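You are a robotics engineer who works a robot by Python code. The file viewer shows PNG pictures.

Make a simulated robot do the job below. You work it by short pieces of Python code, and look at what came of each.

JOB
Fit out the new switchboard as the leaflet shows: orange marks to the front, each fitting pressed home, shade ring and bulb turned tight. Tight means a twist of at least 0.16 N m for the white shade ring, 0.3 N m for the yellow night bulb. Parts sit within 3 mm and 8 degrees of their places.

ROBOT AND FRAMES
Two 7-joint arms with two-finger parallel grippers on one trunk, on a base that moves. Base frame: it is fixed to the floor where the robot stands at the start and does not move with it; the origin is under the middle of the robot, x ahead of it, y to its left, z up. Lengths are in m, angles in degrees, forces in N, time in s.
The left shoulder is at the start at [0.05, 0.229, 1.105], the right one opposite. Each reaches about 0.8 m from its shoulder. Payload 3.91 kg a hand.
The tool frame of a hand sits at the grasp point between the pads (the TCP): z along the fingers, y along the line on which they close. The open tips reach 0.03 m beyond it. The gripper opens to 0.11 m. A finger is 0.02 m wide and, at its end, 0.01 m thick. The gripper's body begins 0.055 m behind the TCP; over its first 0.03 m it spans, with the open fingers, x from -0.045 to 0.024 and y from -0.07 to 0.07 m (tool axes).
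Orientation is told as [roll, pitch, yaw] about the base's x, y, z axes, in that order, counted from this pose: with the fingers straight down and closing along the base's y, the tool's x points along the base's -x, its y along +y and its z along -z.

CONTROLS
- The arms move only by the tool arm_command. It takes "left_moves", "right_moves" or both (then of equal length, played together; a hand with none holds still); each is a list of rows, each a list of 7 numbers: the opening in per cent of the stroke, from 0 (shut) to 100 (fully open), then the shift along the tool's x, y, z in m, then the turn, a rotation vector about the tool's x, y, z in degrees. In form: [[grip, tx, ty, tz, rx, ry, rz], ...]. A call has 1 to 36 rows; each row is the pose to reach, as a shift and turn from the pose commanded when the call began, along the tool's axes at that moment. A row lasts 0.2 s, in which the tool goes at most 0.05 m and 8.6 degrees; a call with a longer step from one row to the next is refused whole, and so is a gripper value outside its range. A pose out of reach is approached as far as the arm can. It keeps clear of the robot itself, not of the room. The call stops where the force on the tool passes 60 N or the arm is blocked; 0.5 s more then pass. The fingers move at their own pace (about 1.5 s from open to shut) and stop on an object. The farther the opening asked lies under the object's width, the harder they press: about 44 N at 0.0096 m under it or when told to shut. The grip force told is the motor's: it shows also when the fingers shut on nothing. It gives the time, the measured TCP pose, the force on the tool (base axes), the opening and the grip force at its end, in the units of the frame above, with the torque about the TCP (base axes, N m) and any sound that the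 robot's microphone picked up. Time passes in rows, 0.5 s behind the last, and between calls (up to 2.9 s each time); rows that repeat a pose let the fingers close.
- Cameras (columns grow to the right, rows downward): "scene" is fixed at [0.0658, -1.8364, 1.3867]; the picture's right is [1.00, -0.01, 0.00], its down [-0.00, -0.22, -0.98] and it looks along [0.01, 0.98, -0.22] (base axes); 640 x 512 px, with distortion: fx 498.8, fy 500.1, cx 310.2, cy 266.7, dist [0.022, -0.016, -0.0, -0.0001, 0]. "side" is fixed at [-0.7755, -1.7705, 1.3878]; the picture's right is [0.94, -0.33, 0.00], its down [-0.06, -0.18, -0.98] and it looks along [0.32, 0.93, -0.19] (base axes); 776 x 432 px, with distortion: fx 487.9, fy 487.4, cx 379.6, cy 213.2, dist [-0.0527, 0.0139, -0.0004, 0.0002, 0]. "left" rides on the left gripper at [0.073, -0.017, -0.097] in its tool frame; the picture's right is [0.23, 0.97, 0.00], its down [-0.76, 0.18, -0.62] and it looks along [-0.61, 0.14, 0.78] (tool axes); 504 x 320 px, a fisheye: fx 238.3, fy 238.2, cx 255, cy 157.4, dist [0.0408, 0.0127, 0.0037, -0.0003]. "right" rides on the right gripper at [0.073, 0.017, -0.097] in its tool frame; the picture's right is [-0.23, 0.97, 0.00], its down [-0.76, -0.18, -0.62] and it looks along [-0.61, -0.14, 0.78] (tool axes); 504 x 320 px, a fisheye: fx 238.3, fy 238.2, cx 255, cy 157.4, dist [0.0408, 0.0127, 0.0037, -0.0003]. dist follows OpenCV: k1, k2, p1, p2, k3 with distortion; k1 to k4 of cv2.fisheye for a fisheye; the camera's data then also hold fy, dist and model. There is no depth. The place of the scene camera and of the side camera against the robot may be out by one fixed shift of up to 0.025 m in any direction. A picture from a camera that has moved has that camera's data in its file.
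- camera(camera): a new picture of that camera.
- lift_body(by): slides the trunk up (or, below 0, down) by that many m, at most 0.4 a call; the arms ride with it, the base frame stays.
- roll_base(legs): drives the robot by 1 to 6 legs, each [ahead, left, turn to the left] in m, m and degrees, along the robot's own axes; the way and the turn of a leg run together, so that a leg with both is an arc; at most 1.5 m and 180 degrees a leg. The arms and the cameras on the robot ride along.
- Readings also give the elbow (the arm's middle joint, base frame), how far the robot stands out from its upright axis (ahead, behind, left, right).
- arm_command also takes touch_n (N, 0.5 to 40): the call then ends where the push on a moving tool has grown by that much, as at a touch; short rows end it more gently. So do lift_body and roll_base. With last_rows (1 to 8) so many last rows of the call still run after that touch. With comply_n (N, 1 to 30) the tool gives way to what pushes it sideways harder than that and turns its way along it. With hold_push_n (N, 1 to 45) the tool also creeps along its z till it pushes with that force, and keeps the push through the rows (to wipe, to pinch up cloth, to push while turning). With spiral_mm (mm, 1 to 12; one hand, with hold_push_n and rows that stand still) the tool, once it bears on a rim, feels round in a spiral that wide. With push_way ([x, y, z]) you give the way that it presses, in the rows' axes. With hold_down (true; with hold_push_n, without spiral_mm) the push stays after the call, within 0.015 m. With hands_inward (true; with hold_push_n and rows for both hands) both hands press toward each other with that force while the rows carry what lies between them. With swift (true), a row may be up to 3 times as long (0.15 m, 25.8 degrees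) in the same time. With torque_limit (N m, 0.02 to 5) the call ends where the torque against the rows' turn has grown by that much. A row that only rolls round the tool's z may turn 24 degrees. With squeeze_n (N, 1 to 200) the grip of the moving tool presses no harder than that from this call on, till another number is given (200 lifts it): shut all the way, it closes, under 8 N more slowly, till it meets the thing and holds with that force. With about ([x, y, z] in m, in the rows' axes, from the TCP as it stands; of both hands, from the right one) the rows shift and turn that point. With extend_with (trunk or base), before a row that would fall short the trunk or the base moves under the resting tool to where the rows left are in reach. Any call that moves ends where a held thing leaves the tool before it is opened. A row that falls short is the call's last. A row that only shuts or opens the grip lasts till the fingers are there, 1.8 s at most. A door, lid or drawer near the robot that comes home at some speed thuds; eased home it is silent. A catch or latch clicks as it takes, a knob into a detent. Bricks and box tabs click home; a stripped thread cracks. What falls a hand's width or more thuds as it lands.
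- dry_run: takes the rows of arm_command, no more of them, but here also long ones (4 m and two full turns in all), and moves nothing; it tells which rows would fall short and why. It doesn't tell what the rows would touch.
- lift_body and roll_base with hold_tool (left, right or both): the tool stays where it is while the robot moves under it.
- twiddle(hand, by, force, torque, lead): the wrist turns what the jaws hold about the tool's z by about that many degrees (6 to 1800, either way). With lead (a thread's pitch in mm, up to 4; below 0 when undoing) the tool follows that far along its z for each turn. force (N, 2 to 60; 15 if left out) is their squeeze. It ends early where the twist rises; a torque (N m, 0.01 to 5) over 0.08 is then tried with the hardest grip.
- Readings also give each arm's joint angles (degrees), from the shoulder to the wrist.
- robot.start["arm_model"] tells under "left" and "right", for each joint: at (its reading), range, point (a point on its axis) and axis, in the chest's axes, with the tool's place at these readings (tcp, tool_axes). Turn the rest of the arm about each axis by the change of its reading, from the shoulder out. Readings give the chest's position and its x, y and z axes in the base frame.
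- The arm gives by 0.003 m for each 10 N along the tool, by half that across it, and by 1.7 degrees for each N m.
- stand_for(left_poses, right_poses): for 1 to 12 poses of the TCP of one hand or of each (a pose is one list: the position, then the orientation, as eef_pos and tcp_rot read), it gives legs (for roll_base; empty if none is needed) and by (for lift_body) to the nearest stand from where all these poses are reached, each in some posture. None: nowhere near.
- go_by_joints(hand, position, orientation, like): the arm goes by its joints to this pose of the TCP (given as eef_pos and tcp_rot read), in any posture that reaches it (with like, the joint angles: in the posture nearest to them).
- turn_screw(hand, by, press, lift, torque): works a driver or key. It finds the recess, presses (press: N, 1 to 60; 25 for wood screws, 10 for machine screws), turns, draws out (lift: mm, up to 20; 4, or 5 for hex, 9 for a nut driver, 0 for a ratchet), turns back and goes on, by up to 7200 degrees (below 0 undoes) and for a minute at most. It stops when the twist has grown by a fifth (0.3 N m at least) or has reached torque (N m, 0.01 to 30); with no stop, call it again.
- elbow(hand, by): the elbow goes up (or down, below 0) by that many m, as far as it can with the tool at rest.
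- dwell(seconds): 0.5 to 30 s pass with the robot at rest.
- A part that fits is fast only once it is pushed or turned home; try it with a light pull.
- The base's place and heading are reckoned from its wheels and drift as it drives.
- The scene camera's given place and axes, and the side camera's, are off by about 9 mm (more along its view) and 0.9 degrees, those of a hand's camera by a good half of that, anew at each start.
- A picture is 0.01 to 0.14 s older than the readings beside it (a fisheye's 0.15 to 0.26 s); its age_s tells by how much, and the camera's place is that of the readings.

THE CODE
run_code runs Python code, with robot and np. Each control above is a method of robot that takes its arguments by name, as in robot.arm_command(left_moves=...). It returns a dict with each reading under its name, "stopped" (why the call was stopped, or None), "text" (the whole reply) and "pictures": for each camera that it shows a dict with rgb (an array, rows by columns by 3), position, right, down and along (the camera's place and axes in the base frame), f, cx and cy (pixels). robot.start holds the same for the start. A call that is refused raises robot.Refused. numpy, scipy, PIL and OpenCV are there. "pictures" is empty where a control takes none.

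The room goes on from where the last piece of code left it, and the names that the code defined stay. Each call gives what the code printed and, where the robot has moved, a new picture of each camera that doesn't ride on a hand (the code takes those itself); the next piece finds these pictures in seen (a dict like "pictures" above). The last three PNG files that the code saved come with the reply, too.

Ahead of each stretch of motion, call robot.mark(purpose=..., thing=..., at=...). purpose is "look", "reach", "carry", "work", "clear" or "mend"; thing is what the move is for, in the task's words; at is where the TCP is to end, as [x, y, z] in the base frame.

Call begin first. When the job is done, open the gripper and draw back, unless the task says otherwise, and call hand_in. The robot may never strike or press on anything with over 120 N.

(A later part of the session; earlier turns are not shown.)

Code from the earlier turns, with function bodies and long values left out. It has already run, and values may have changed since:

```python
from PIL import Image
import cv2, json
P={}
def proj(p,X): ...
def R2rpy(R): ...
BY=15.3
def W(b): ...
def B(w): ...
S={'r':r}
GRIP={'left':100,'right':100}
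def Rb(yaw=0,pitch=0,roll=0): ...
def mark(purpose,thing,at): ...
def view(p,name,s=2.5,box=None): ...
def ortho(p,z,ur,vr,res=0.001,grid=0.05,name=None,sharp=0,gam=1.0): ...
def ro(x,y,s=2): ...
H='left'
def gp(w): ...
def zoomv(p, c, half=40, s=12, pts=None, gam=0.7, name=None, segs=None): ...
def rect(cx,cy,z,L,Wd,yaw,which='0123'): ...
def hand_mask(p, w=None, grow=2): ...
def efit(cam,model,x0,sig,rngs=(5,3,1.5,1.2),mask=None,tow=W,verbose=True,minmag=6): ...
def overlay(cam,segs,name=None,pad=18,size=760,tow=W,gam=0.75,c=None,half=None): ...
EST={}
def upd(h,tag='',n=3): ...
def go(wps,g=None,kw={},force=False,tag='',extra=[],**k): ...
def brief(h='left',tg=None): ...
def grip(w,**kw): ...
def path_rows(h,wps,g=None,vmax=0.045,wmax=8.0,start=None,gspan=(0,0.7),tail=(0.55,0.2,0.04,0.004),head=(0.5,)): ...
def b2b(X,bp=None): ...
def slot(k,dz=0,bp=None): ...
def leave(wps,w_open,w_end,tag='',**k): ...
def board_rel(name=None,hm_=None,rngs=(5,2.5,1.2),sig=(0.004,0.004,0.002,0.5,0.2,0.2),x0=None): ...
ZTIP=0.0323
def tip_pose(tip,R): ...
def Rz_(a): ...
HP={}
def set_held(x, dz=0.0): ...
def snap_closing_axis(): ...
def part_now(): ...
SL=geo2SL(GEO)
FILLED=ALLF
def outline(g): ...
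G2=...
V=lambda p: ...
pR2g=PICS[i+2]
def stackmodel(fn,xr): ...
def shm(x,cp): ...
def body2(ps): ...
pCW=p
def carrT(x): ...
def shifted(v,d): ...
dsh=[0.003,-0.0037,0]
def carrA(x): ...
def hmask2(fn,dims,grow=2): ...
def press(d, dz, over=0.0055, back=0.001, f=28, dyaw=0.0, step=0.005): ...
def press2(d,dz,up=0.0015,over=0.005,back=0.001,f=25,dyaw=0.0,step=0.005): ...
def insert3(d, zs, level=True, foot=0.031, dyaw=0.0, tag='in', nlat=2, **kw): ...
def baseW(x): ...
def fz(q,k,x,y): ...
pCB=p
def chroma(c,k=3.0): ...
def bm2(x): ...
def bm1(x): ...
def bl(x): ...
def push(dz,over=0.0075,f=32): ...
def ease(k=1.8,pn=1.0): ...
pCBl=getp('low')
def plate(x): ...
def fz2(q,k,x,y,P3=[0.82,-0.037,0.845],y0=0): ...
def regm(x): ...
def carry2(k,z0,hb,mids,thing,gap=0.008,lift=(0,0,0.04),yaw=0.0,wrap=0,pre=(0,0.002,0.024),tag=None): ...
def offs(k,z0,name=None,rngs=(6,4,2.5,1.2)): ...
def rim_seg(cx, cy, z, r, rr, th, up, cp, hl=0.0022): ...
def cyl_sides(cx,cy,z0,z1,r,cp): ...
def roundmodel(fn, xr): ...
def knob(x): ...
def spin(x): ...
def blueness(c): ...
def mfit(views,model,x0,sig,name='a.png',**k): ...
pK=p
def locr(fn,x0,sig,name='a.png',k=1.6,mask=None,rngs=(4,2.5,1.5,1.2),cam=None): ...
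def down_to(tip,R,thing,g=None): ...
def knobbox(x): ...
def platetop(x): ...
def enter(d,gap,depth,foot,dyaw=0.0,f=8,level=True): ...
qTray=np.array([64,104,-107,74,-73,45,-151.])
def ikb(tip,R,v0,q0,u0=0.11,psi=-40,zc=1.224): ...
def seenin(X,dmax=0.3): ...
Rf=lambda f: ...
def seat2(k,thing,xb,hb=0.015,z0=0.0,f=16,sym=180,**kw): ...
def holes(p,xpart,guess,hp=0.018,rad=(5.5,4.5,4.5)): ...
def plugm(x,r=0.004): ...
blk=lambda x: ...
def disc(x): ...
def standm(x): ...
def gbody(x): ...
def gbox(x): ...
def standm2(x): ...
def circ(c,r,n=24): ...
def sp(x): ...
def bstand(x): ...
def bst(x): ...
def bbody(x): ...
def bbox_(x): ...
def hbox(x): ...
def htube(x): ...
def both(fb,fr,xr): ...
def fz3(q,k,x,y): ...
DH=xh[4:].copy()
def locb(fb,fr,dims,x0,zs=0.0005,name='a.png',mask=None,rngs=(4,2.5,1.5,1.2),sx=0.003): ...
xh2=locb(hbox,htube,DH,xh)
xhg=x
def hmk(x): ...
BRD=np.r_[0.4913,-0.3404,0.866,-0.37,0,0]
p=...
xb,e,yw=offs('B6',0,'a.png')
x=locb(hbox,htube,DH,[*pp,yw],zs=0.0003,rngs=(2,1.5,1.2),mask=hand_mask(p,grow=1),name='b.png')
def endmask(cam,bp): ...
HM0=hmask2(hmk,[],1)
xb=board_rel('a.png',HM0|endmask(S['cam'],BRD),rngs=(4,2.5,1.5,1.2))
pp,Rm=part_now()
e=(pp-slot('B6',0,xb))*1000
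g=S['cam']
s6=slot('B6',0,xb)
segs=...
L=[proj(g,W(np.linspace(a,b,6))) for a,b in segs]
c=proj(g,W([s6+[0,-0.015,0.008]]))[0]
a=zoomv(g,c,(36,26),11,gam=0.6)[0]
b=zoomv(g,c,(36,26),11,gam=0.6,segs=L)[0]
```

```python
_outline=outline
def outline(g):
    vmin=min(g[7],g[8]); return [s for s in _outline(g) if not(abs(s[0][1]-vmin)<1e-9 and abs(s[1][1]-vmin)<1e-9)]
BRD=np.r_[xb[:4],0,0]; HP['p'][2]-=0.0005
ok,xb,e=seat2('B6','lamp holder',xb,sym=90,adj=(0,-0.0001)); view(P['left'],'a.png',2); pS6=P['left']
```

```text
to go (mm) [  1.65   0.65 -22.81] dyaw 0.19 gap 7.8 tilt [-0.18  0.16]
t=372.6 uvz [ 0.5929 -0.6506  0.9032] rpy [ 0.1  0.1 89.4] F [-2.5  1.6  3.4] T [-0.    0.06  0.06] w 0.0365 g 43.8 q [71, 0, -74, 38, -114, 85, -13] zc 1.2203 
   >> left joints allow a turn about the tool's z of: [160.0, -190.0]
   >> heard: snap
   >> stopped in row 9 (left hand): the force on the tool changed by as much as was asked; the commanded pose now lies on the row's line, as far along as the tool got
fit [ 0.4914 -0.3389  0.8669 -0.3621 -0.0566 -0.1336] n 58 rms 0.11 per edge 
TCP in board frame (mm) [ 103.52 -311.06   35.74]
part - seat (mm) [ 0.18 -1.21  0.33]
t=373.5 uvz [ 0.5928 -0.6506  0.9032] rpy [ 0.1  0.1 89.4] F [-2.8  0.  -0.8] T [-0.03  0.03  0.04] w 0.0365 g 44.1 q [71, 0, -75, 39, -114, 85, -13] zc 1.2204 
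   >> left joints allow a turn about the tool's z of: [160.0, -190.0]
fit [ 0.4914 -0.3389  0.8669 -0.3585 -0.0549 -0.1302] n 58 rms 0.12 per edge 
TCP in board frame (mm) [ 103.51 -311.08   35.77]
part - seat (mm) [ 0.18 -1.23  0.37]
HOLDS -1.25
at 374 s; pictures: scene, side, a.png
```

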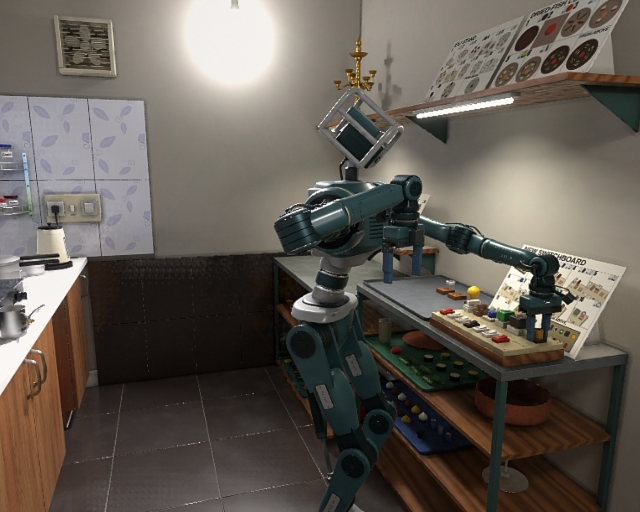

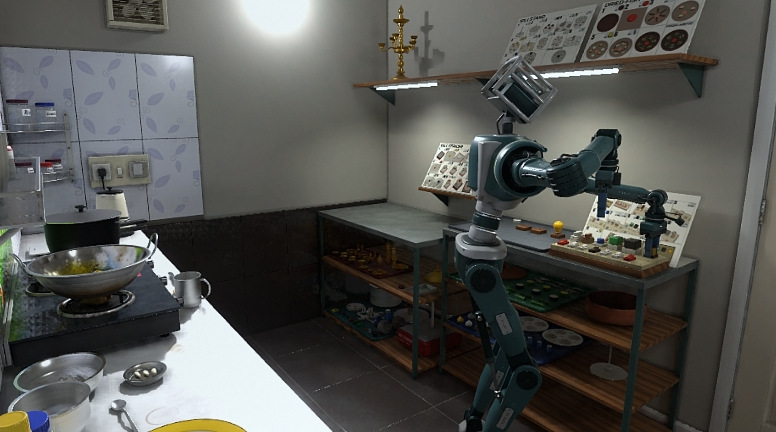

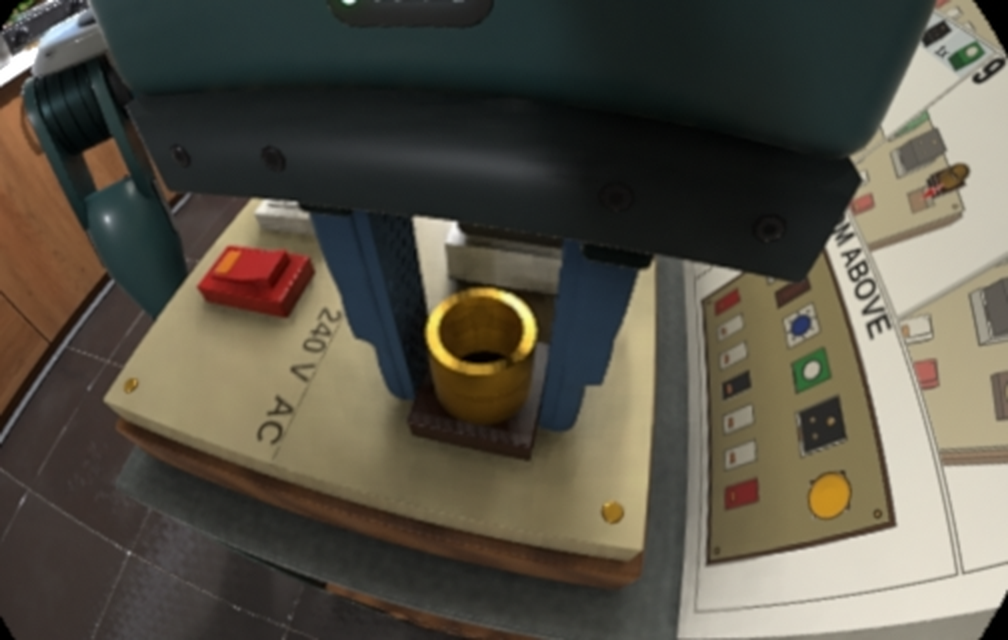

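```python
FILLED['B6']=(0.038,0.038,0.036); HOLD=np.array([0.5926,-0.6505]); 
def ringm(x):
    cx,cy,z,ro_,ri,h=x
    return [('rim',cx,cy,z+h,ro_,0.0015,1,'s'),('rim',cx,cy,z+h,ri+0.0005,0.0,1,'n'),('rim',cx,cy,z,ro_,0.001,-1,'s'),('side',cx,cy,z+0.001,z+h-0.001,ro_)]
d3=[-0.002,0.003,0]
vR=[shifted(V(q),d3) for q in (pCW,pCB,pCBl,pK)]+[shifted(V(pR2g),np.array(dsh)+d3)]
x0=np.array([0.833,0.187,0.8228,0.020,0.015,0.017])
x=mfit(vR,roundmodel(ringm,x0),x0,[.003,.003,.0005,.001,.001,.002],rngs=(5,3,2,1.5,1.2),psig=0.0012); xring=x.copy()
ims=[ortho(c,z,(0.79,0.89),(0.13,0.25),0.00022,0.01,gam=0.7) for c,z in ((vR[2][0],0.8226),(vR[4][0],0.8226),(vR[2][0],0.832),(vR[4][0],0.832))]
im=Image.new('RGB',(ims[0].width*2,ims[0].height*2))
for i,m in enumerate(ims): im.paste(m,((i%2)*m.width,(i//2)*m.height))
im.save('b.png')
```

```text
fit [0.8375 0.1859 0.8228 0.0203 0.0143 0.014 ] [(150, 0.31), (155, 0.27), (159, 0.29), (148, 0.26), (148, 0.41)] [-0.8 -0.5 -0.8  0.  -0.1  1.  -0.2  0.4  0.6  1.4 -0.7 -0.5  0.4  0.8 -0.1]
at 374 s; pictures: a.png, b.png
```

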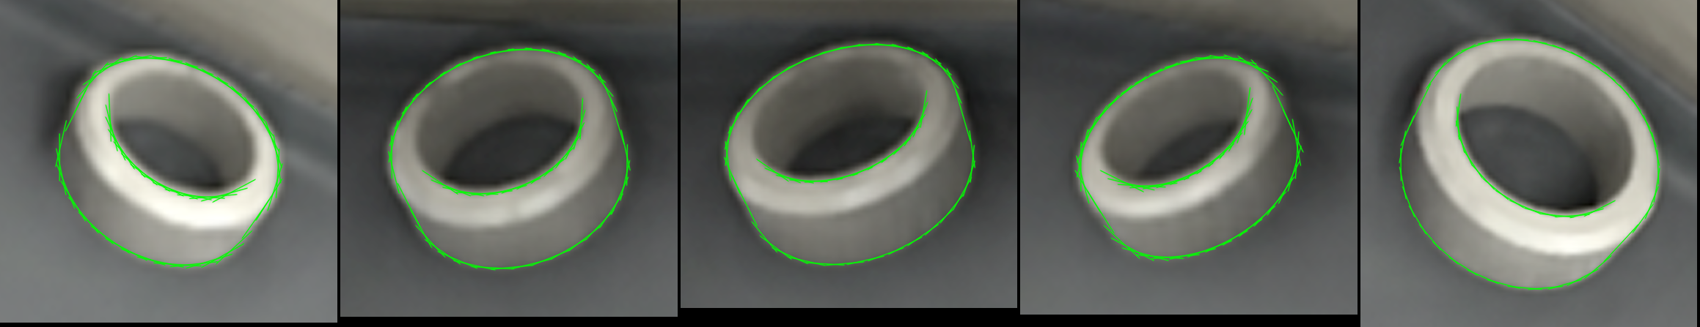

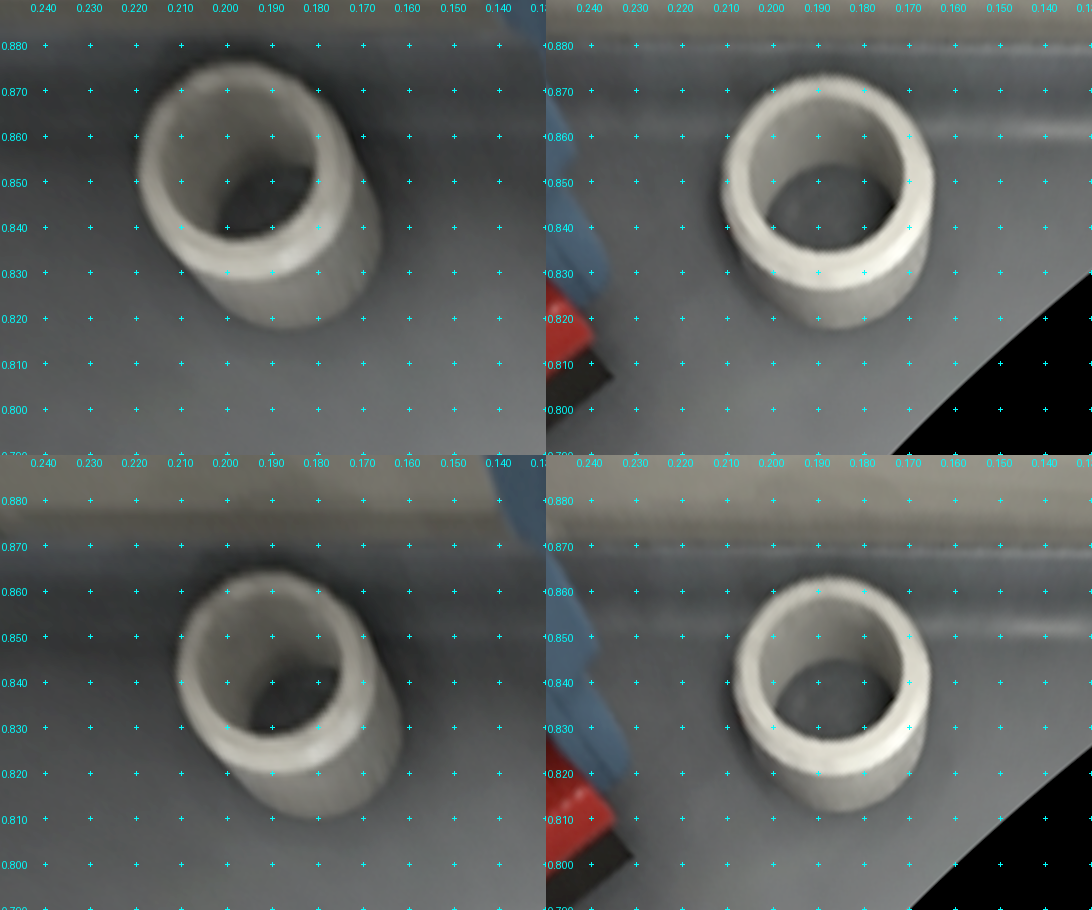

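```python
p0=B(EST[H][0])
def ringpath(yw_,pit):
    R=Rb(yw_,pit); hd=np.array([np.cos(np.radians(yw_)),np.sin(np.radians(yw_)),0]); tz=0.8226+0.002+0.009*np.sin(np.radians(-pit))
    hv=tip_pose(np.array([0.8375,0.1859,0.862])-0.014*hd,R); g=tip_pose(np.array([0.8375,0.1859,tz]),R)
    wps=[(W(p0+[0,0,0.06]),EST[H][1]),(W([0.598,-0.56,0.995]),Rb(82,0)),(W([0.64,-0.25,0.99]),Rb(60,-4)),(W([0.75,0.08,0.955]),Rb(yw_+5,pit*0.8)),hv]
    return wps,g
for yw_,pit in [(20,-22),(25,-25),(30,-28),(35,-30)]:
    wps,g=ringpath(yw_,pit); rows=path_rows(H,wps+[g],gp(0.052),start=EST[H])
    print(yw_,pit,len(rows),body2(g),robot.dry_run(left_moves=rows)['text'][:300]); print('    ',ikb(B(g[0]+g[1]@[0,0,ZTIP]),g[1],-0.2994,qTray,u0=0.1088))
```

```text
20 -22 26 (array([0.693, 0.093, 0.897]), array([0.864, 0.24 , 0.986])) every row is in reach
     ([-15, 76, -3, 40, -90, 46, -169], np.float64(5.8))
25 -25 26 (array([0.693, 0.08 , 0.89 ]), array([0.864, 0.236, 0.985])) every row is in reach
     ([62, 85, -117, 43, -51, 29, -167], np.float64(0.1))
30 -28 26 (array([0.695, 0.067, 0.883]), array([0.863, 0.232, 0.984])) every row is in reach
     ([61, 87, -115, 48, -67, 26, -149], np.float64(0.0))
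35 -30 26 (array([0.7  , 0.055, 0.878]), array([0.865, 0.227, 0.983])) every row is in reach
     ([60, 87, -112, 51, -80, 26, -132], np.float64(0.0))
at 374 s; pictures: scene, side
```

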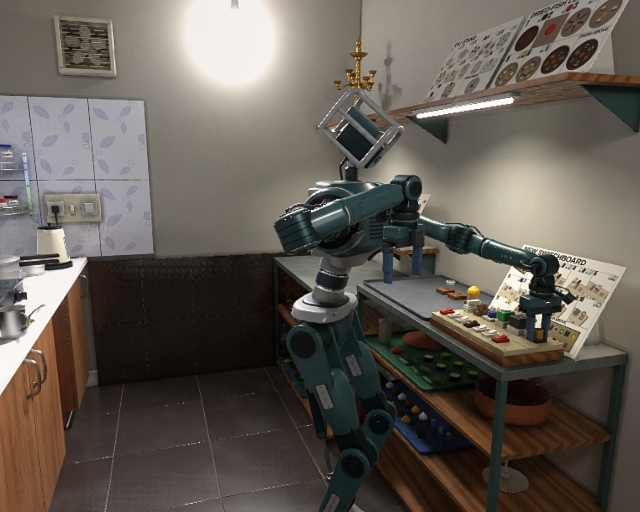

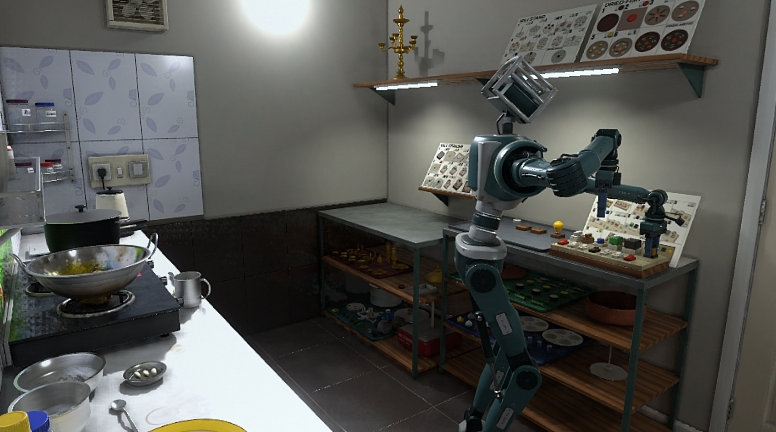

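```python
wps,gRg=ringpath(22,-23); mark('reach','white shade ring',wps[-1][0])
p=leave(wps,0.046,0.052,tag='ring hover'); pRh=p; view(p,'b.png',2.5)
xr3=locr(ringm,xring,[.003,.003,.0004,.0002,.0002,.0003],k=0,rngs=(5,3,2,1.2))
print(body2(tip_pose(np.array([xr3[0],xr3[1],0.828]),Rb(22,-23))))
```

```text
t=379.4 uvz [0.8076 0.1785 0.8965] rpy [  0.2 -23.1  22.3] F [ 0.5 -1.   0. ] T [-0.03  0.01  0.01] w 0.0513 g 0.2 q [57, 95, -102, 55, -67, 35, -162] zc 1.2228 ('err', [-5.3, 2.5, 4.7])
   >> left joints allow a turn about the tool's z of: [10.0, -330.0]
fit [0.8405 0.1849 0.8229 0.0204 0.0144 0.014 ] n 99 rms 0.21 per edge 
(array([0.696, 0.087, 0.895]), array([0.868, 0.238, 0.986]))
at 379 s; pictures: scene, side, b.png, a.png
```

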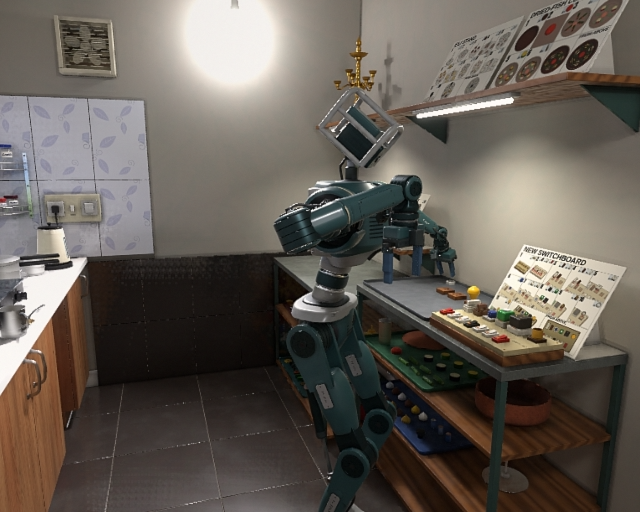

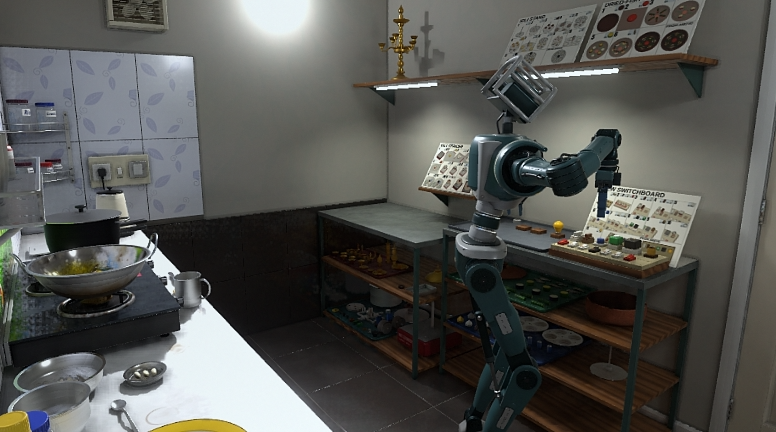

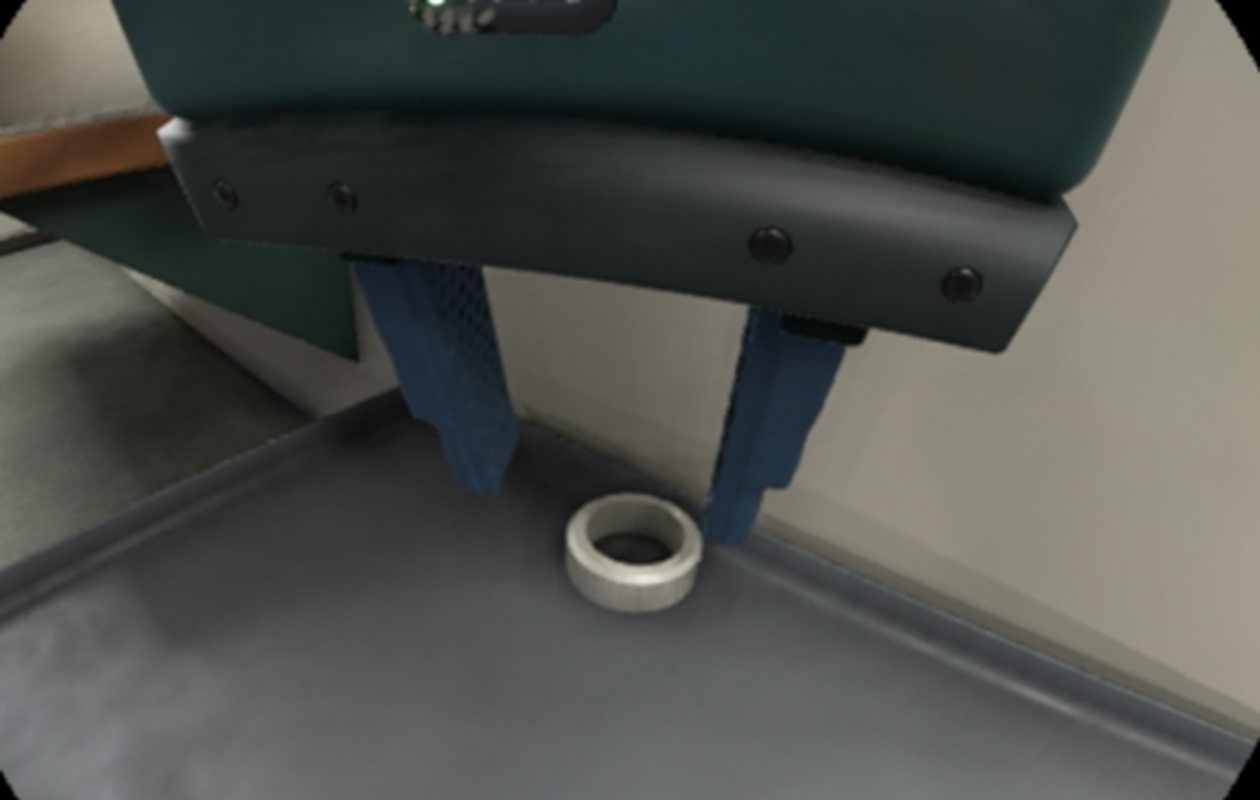

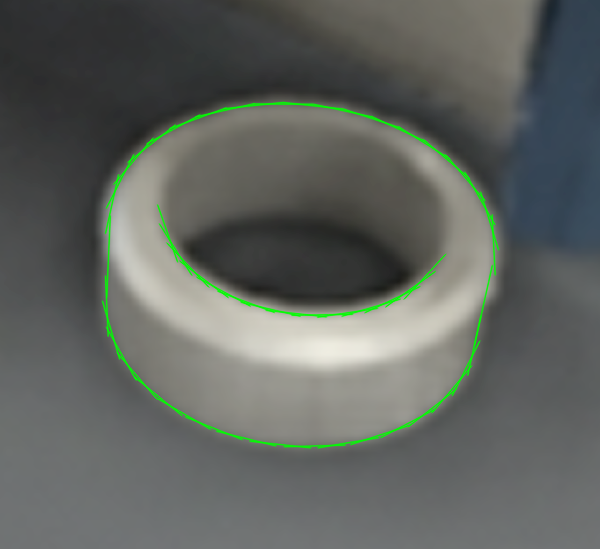

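```python
xf=locr(ringm,xring+[0.003,0,0,0,0,0],[.003,.003,.003,.00002,.00002,.00005],k=0,rngs=(3,2,1.2),name=None)
xr4=(xf+xr3)/2; print(xr4)
R=Rb(22,-23.5); hd=np.array([np.cos(np.radians(22)),np.sin(np.radians(22)),0])
ps=tip_pose(np.array([xr4[0],xr4[1],max(xr4[2],0.8226)+0.0058])-0.0012*hd,R); mark('reach','white shade ring',ps[0]); print(body2(ps))
c0=B(EST[H][0]); c1=B(ps[0])
p=go([(W(np.r_[c1[:2]+0.25*(c0-c1)[:2],c1[2]+0.55*(c0[2]-c1[2])]),R),ps],vmax=0.02,tag='low',tail=(0.5,0.12,0.02),kw=dict(touch_n=8)); pRl=p
x=locr(ringm,xr4,[.003,.003,.001,.00005,.00005,.0001],k=0,rngs=(3,2,1.2)); set_held([*x[:3],22]); xrl=x
```

```text
fit [0.8399 0.1845 0.8235 0.0203 0.0143 0.014 ] n 99 rms 0.21 per edge 
[0.8402 0.1847 0.8232 0.0204 0.0143 0.014 ]
(array([0.694, 0.086, 0.894]), array([0.865, 0.237, 0.987]))
t=381.9 uvz [0.8264 0.1779 0.858 ] rpy [ -0.2 -23.5  22.1] F [-0.4  0.6  0. ] T [ 0.03  0.02 -0.01] w 0.0513 g 0.1 q [38, 86, -88, 41, -53, 33, -173] zc 1.2203 ('err', [-0.8, -1.5, -0.6])
   >> left joints allow a turn about the tool's z of: [0.0, -340.0]
fit [0.838  0.1839 0.8228 0.0204 0.0143 0.014 ] n 105 rms 0.26 per edge 
in tool (mm) [ 2.06  1.3  37.52] axes [[-0.917, -0.002, -0.398], [-0.001, 1.0, -0.003], [0.398, -0.003, -0.917]]
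at 382 s; pictures: scene, side, a.png
```

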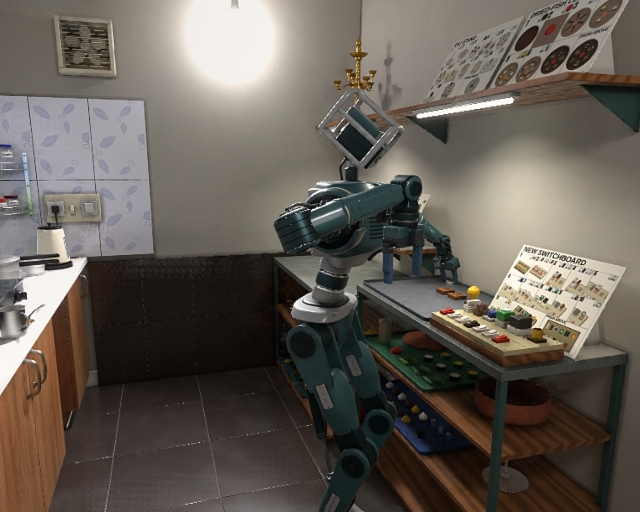

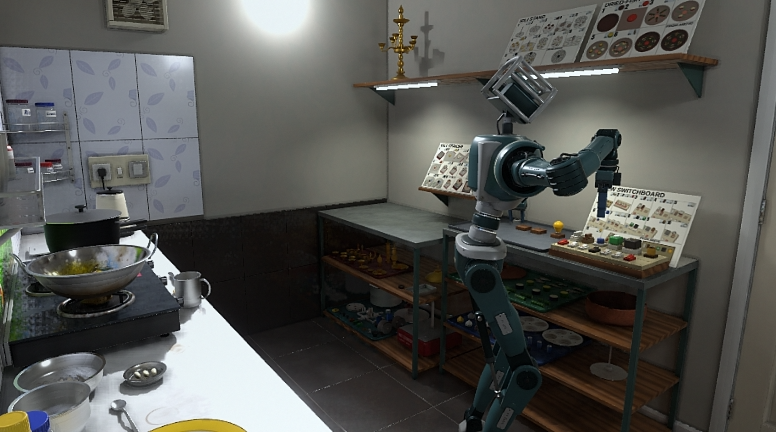

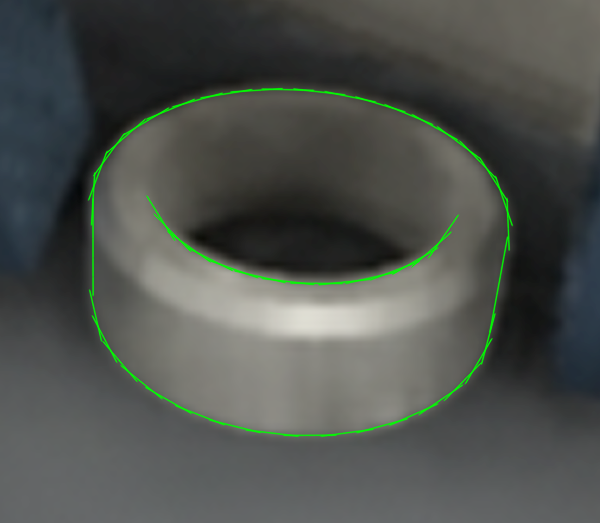

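```python
p=grip(0.0); pRg=p
x=locr(ringm,xrl,[.003,.003,.0006,.00005,.00005,.0001],k=0,rngs=(3,2,1.2),mask=hand_mask(p,grow=1)); set_held([*x[:3],R2rpy(EST[H][1])[2]-BY]); xrg_=x
snap_closing_axis()
for yw_ in (0,-20,-40):
    Rr=Rb(yw_,-23.5); print(yw_,ikb([0.5926,-0.6505,0.885],Rr,-0.2994,np.array([71,0,-75,39,-114,85,-90.]),u0=0.1088),body2(tip_pose(np.array([0.5926,-0.6505,0.885]),Rr)))
```

```text
t=382.8 uvz [0.8264 0.1779 0.8581] rpy [ -0.2 -23.5  22.1] F [-0.1  0.3  0. ] T [-0.    0.03  0.01] w 0.0406 g 43.6 q [38, 86, -88, 41, -53, 33, -173] zc 1.2203 
   >> left joints allow a turn about the tool's z of: [0.0, -340.0]
fit [0.8393 0.1833 0.8228 0.0204 0.0143 0.0141] n 84 rms 0.23 per edge 
in tool (mm) [ 1.2   0.22 37.98] axes [[-0.917, -0.0, -0.398], [0.001, 1.0, -0.003], [0.398, -0.004, -0.917]]
0 ([73, 2, -87, 58, -129, 86, -81], np.float64(0.0)) (array([ 0.436, -0.704,  0.95 ]), array([ 0.599, -0.596,  1.043]))
-20 ([72, 9, -88, 68, -130, 79, -97], np.float64(0.1)) (array([ 0.431, -0.703,  0.95 ]), array([ 0.617, -0.571,  1.043]))
-40 ([71, 15, -87, 74, -128, 72, -116], np.float64(0.0)) (array([ 0.445, -0.696,  0.95 ]), array([ 0.632, -0.549,  1.043]))
at 383 s; pictures: scene, side, a.png
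```

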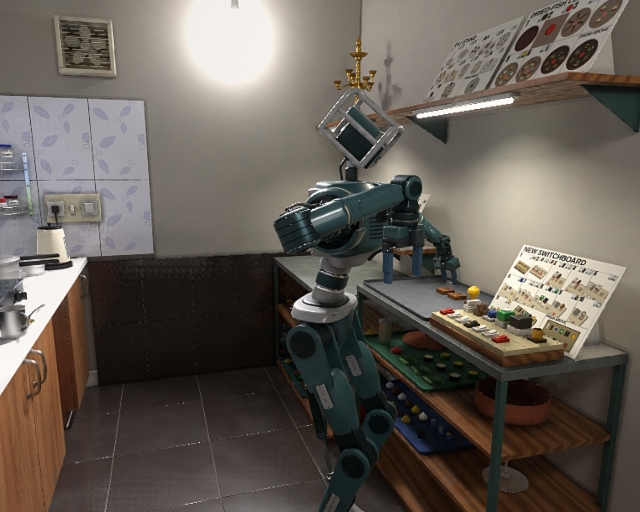

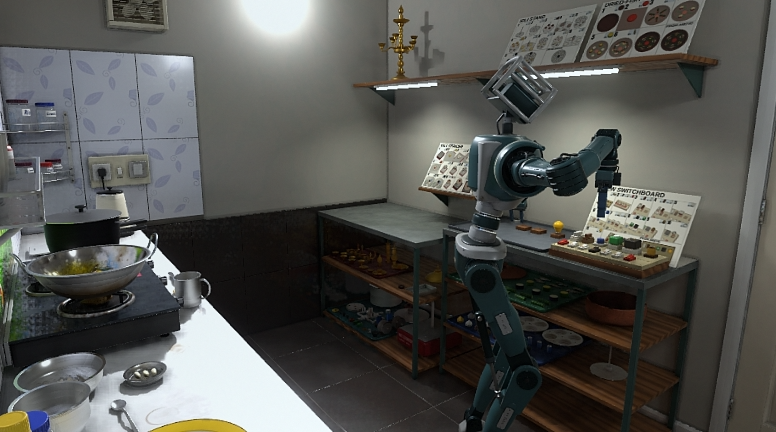

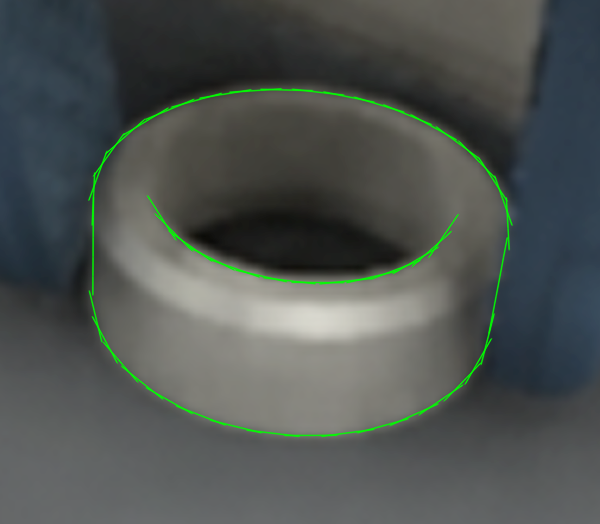

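```python
HP['p'][0]+=0.0003; HP['p'][1]=0.00025
def rbox(x): return [(0,0,0,0.0145,0.042,0.042,0,0)]
HM=hmask2(rbox,[],2); BRD=np.r_[0.4917,-0.3398,0.8662,-0.36,0,0]; print(slot('B6'))
p=carry2('B6',0.0354,0.0,[(0.74,0.06,0.945,0.2),(0.63,-0.22,0.985,0.6),(0.585,-0.46,0.99,0.9),(0.579,-0.61,0.988,1.0)],'white shade ring',lift=(-0.012,-0.005,0.035),pre=(0,0.002,0.022),gap=0.009,yaw=0,tag='ring on hover')
pRo=p; view(p,'b.png',2.5)
pp,Rm=part_now(); mk=hand_mask(p,grow=1); print(pp,np.degrees(Rm[:2,2]))
x=locr(ringm,np.r_[pp,xring[3:]],[.003,.003,.0002,.00005,.00005,.0001],k=0,rngs=(2,1.5,1.2),mask=mk,name=None); print('held shift',((x[:3]-pp)*1000).round(2)); xro=x
def hlow(x):
    b=hbox(x); return [b[0],b[2],b[3]]
def hlowt(x): return htube(x)[2:]
xho=locb(hlow,hlowt,DH,[HOLD[0],HOLD[1],0.8668,-0.4],zs=0.001,mask=mk|HM,name='a.png',rngs=(5,3,2,1.2)); print('ring - holder',((xro[:3]-xho[:3])*1000).round(2))
```

```text
[ 0.5927 -0.6503  0.8662]
t=388.1 uvz [ 0.58   -0.6496  0.9421] rpy [  0.1 -23.8  -0.6] F [-0.5 -0.3 -1.1] T [ 0.    0.01 -0.03] w 0.0406 g 43.6 q [74, 4, -85, 63, -129, 90, -82] zc 1.2215 ('err', [1.1, 0.9, -4.0])
   >> left joints allow a turn about the tool's z of: [90.0, -270.0]
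[ 0.594  -0.6494  0.9067] [-0.3429 -0.1323]
fit [ 0.5931 -0.6496  0.9073  0.0203  0.0144  0.0141] n 84 rms 0.36 per edge 
held shift [-0.85 -0.21  0.61]
fit [ 0.5945 -0.6506  0.8659 -0.5797] n 73 rms 0.38 per edge 
ring - holder [-1.35  1.01 41.39]
at 388 s; pictures: scene, side, b.png, a.png
```

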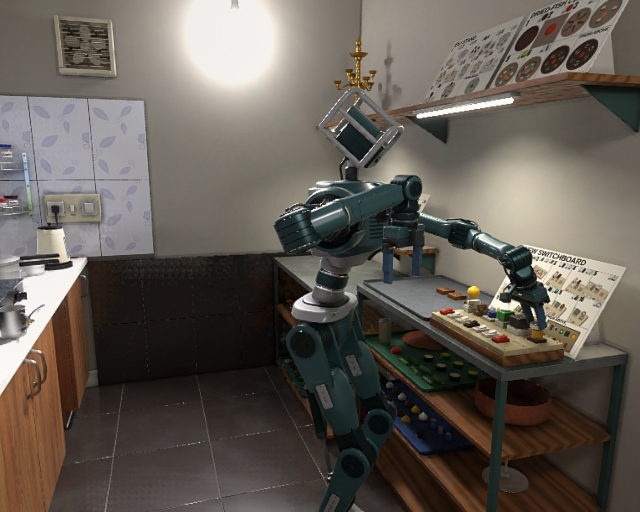

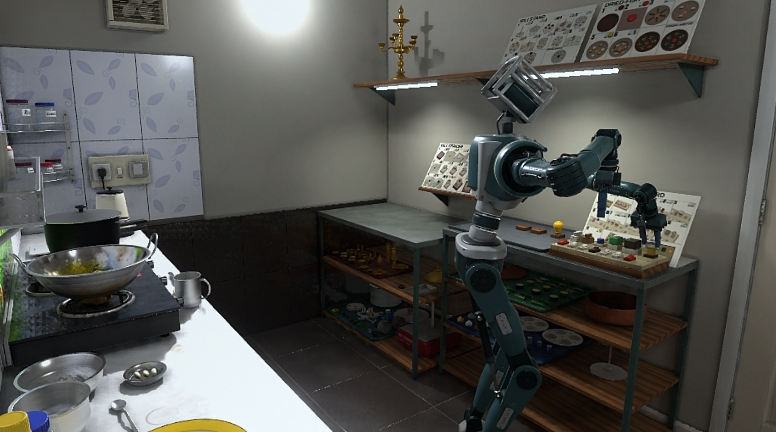

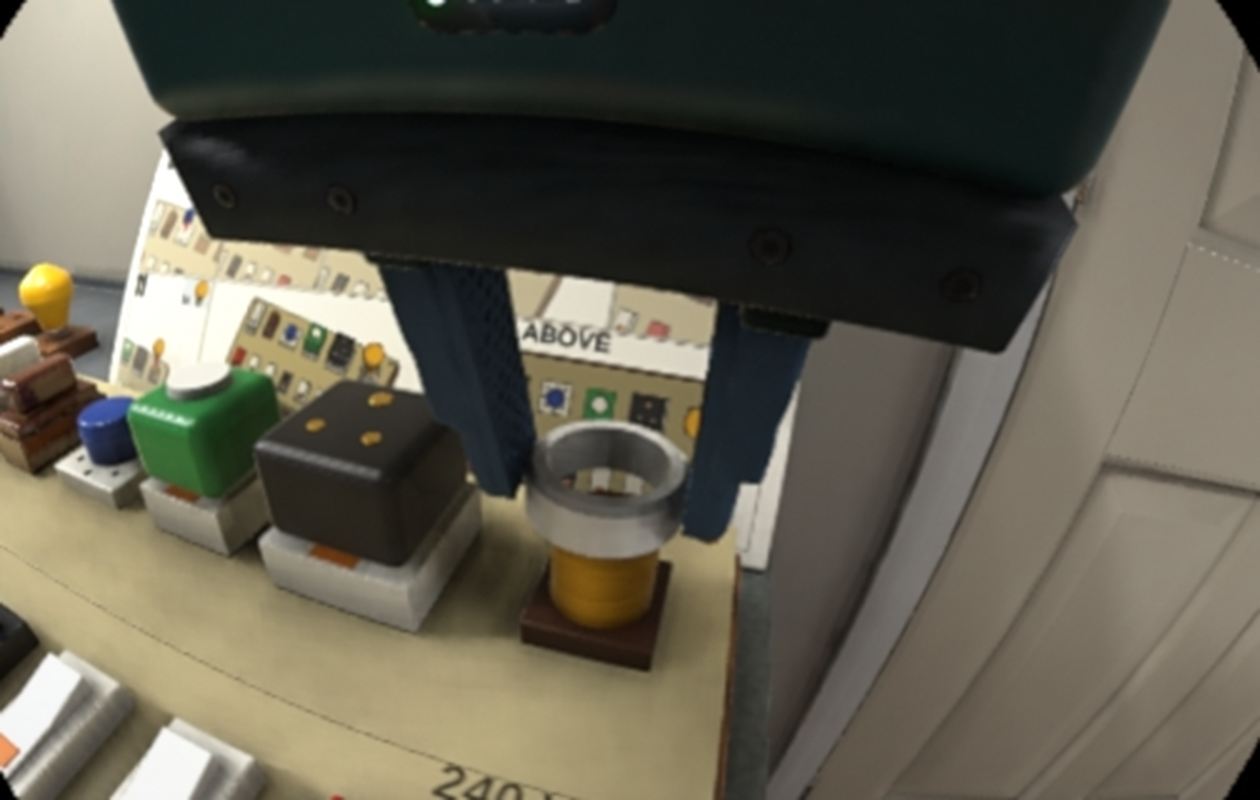

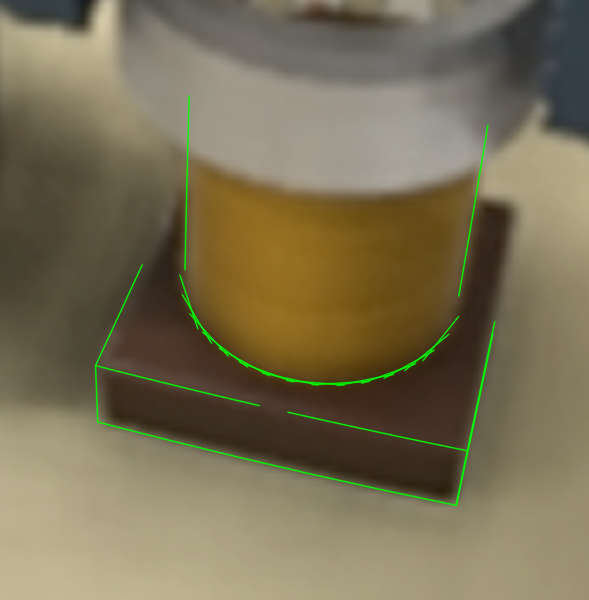

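```python
xb,e,yw=offs('B6',0.0354,'a.png',rngs=(5,3,2,1.2)); s6=slot('B6',0,xb); print(s6)
xho=locb(hlow,hlowt,DH,[*s6,-0.4],zs=0.00005,mask=mk|HM,name=None,rngs=(3,2,1.2)); print('holder - slot',((xho[:3]-s6)*1000).round(2))
# compare the ring's picture with that at the grip
a=zoomv(pRg,ro(610,490,2.5),(40,34),9,gam=0.8)[0]; b=zoomv(pRo,ro(610,490,2.5),(40,34),9,gam=0.8,segs=[proj(S['cam'],W(np.array(s_))) for s_ in roundmodel(ringm,np.r_[pp,xring[3:]])(np.r_[pp,xring[3:]],B(S['cam']['position']))])[0]
Image.fromarray(np.concatenate([a,b],1)).save('b.png')
```

```text
code19:57: RuntimeWarning: Mean of empty slice.
  if verbose: print('fit',(x0+z*sig).round(4),'n',len(ob),'rms',np.sqrt((e**2).mean()).round(2),'per edge',np.bincount(ob[:,0].astype(int)).tolist() if len(model(x0))<12 else '')
fit [ 0.4917 -0.3398  0.8662 -0.36    0.      0.    ] n 0 rms nan per edge 
TCP in board frame (mm) [  90.27 -309.2    75.88]
part - seat [1.3  0.91 5.12] yaw -0.55 tilt [-0.34 -0.13]
[ 0.5927 -0.6503  0.8662]
fit [ 0.5943 -0.6506  0.8662 -0.5887] n 73 rms 0.38 per edge 
holder - slot [ 1.61 -0.33 -0.  ]
at 388 s; pictures: a.png, b.png
```

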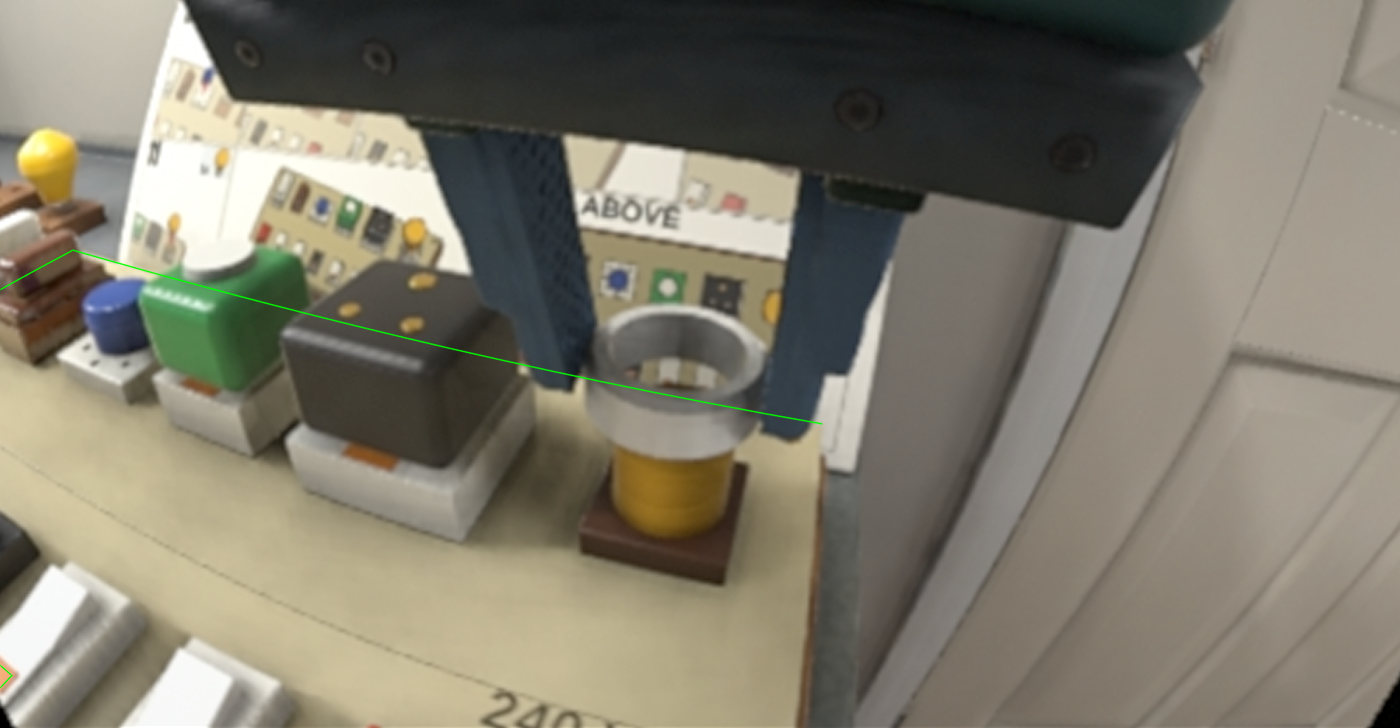

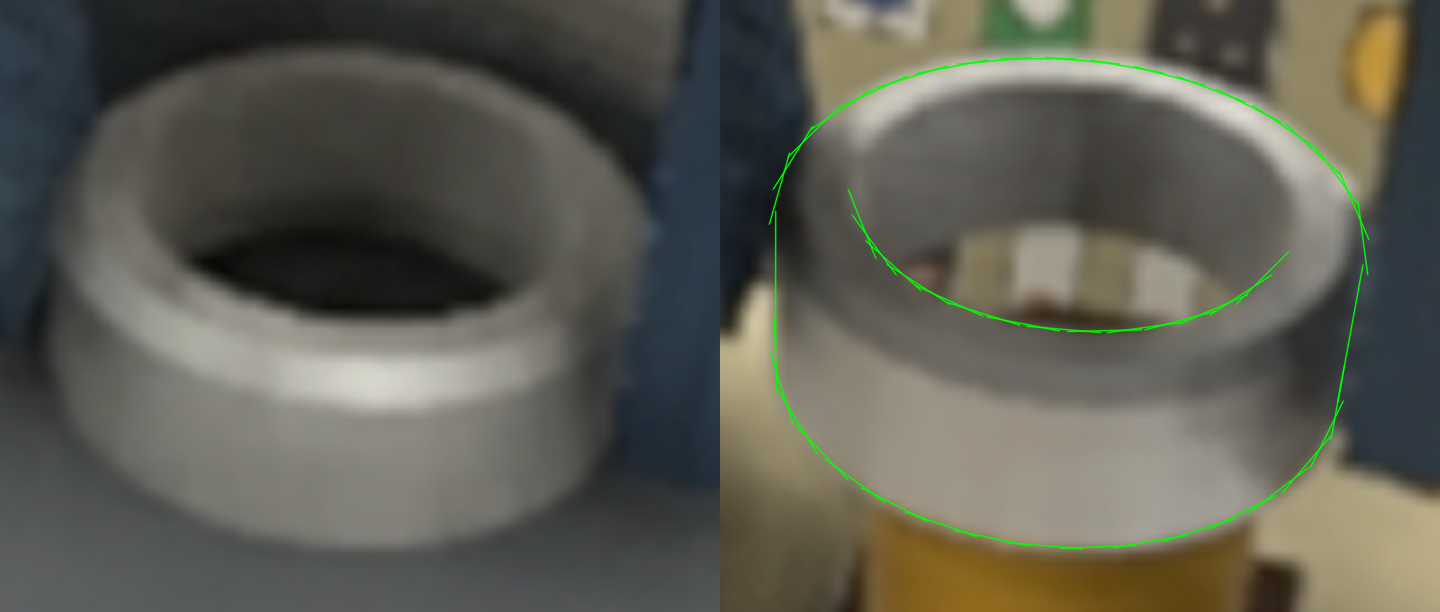

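```python
def group(x):
    bp=np.r_[x[:3]-Rz_(x[3])@[SL['B6'][0],SL['B6'][1],0],x[3],0,0]; o=[]
    for k,(L,Wd,h) in (('B6',(0.038,0.038,0.009)),('B5',(0.052,0.052,0.018)),('B4',(0.044,0.040,0.018)),('B3',(0.044,0.044,0.009)),('B2',(0.05,0.028,0.0165))):
        s=slot(k,0,bp); o.append((s[0],s[1],s[2],s[2]+h,L,Wd,x[3],0,'a'))
    for k,(L,Wd,z0,z1) in (('B6',(0.031,0.031,0.009,0.036)),('B5',(0.051,0.05,0.019,0.055)),('B4',(0.044,0.04,0.019,0.055)),('B3',(0.029,0.029,0.009,0.03)),('B2',(0.047,0.026,0.0166,0.04))):
        s=slot(k,0,bp); o.append((s[0],s[1],s[2]+z0,s[2]+z1,L,Wd,x[3],0,'x'))
    for k in ('F5','F6','F7'):
        s=slot(k,0,bp); o.append((s[0],s[1],s[2],s[2]+0.009,0.044,0.026,x[3],0,'a')); o.append((s[0],s[1],s[2]+0.009,s[2]+0.015,0.034,0.018,x[3],0,'x'))
    return o
def group_fit(x0,mask,name='a.png',rngs=(3,2,1.5,1.2)):
    cam=S['cam']; cp=B(cam['position']); x0=np.array(x0,float); mm=stackmodel(group,x0)
    x=efit(cam,lambda x:mm(x,cp),x0,[0.003,0.003,0.003,0.4],mask=mask,rngs=rngs)
    if name: overlay(cam,mm(x,cp),name,size=1500,c=(352,95),half=(150,95))
    return x
for z_ in (0.8655,0.8675):
    xgp_=group_fit([0.5943-(z_-0.8662)*1.3,-0.6506,z_,-0.4],mk|HM)
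print('ring - holder',((pp-xgp_[:3])*1000).round(2))
```

```text
fit [ 0.5938 -0.6504  0.8664 -0.2449] n 308 rms 0.47 per edge 
fit [ 0.5938 -0.6504  0.8664 -0.2362] n 309 rms 0.47 per edge 
ring - holder [ 0.16  1.07 40.32]
at 388 s; pictures: a.png
```

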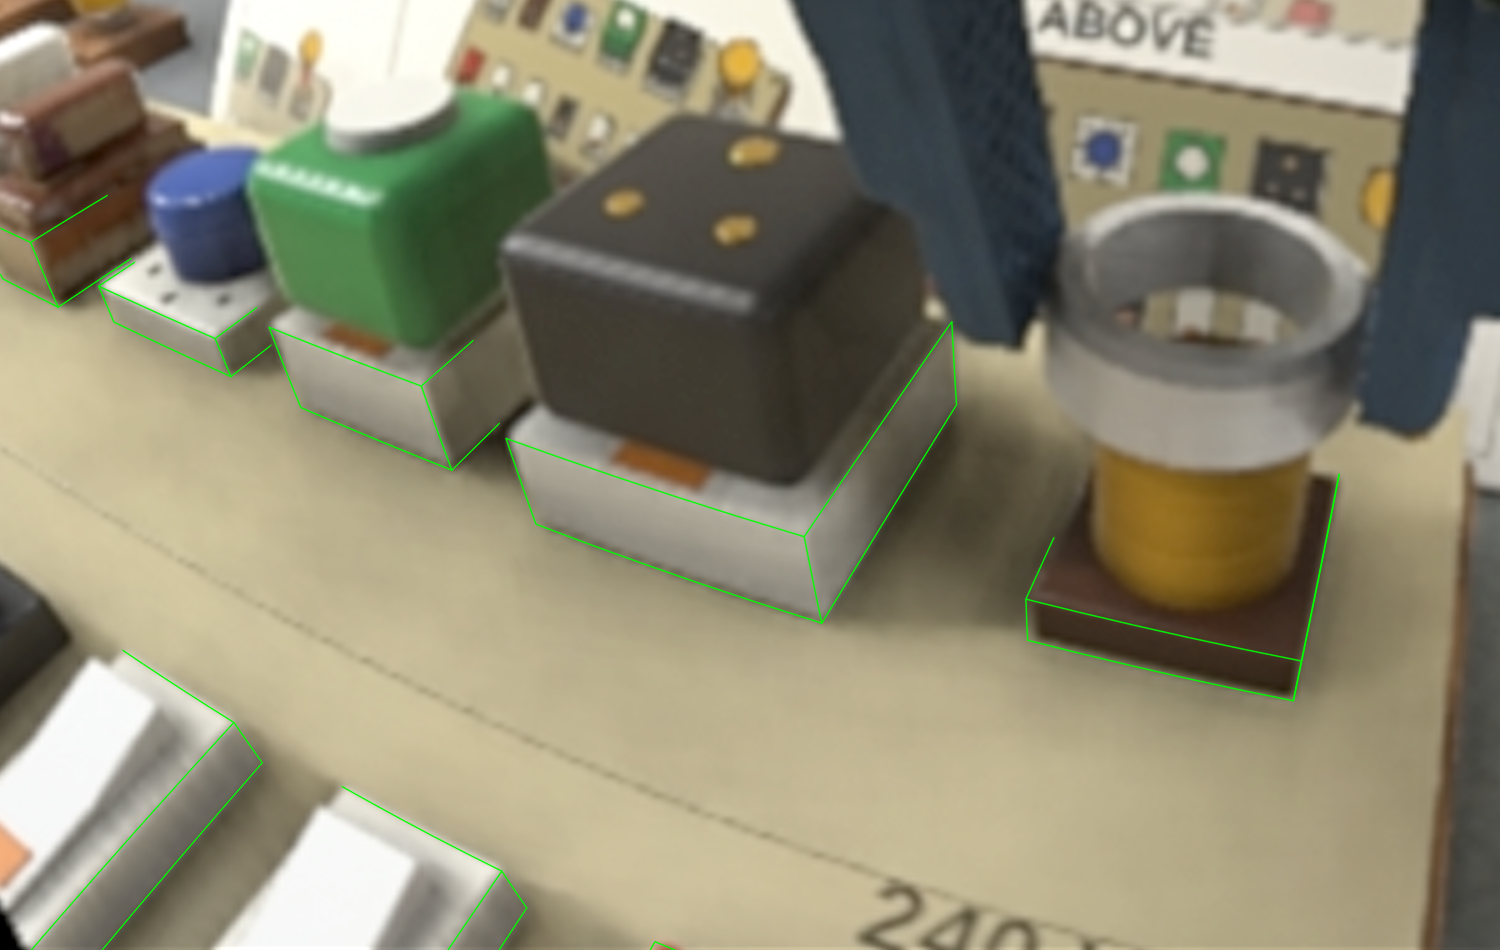

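```python
import inspect
print(HP, GRIP)
brief()
```

```text
{'p': array([0.0015, 0.0003, 0.038 ]), 'R': array([[-0.9174, -0.    , -0.398 ],
       [ 0.    ,  1.    , -0.    ],
       [ 0.398 , -0.    , -0.9174]])} {'left': 0.0, 'right': 100.0}
t=388.1 uvz [ 0.58   -0.6496  0.9421] rpy [  0.1 -23.8  -0.6] F [-0.5 -0.3 -1.1] T [ 0.    0.01 -0.03] w 0.0406 g 43.6 q [74, 4, -85, 63, -129, 90, -82] zc 1.2215 
   >> left joints allow a turn about the tool's z of: [90.0, -270.0]
at 388 s; pictures: none, as the robot has not moved
```

```python
p=upd(H,'ringhover'); view(p,'a.png',2)
print(DH, xring)
print(part_now())
```

```text
[0.038  0.0091 0.034  0.0147 0.0112 0.0264] [0.8375 0.1859 0.8228 0.0203 0.0143 0.014 ]
(array([ 0.594 , -0.6494,  0.9067]), array([[ 0.9999,  0.0096, -0.006 ],
       [-0.0097,  1.    , -0.0023],
       [ 0.006 ,  0.0024,  1.    ]]))
at 388 s; pictures: a.png
```

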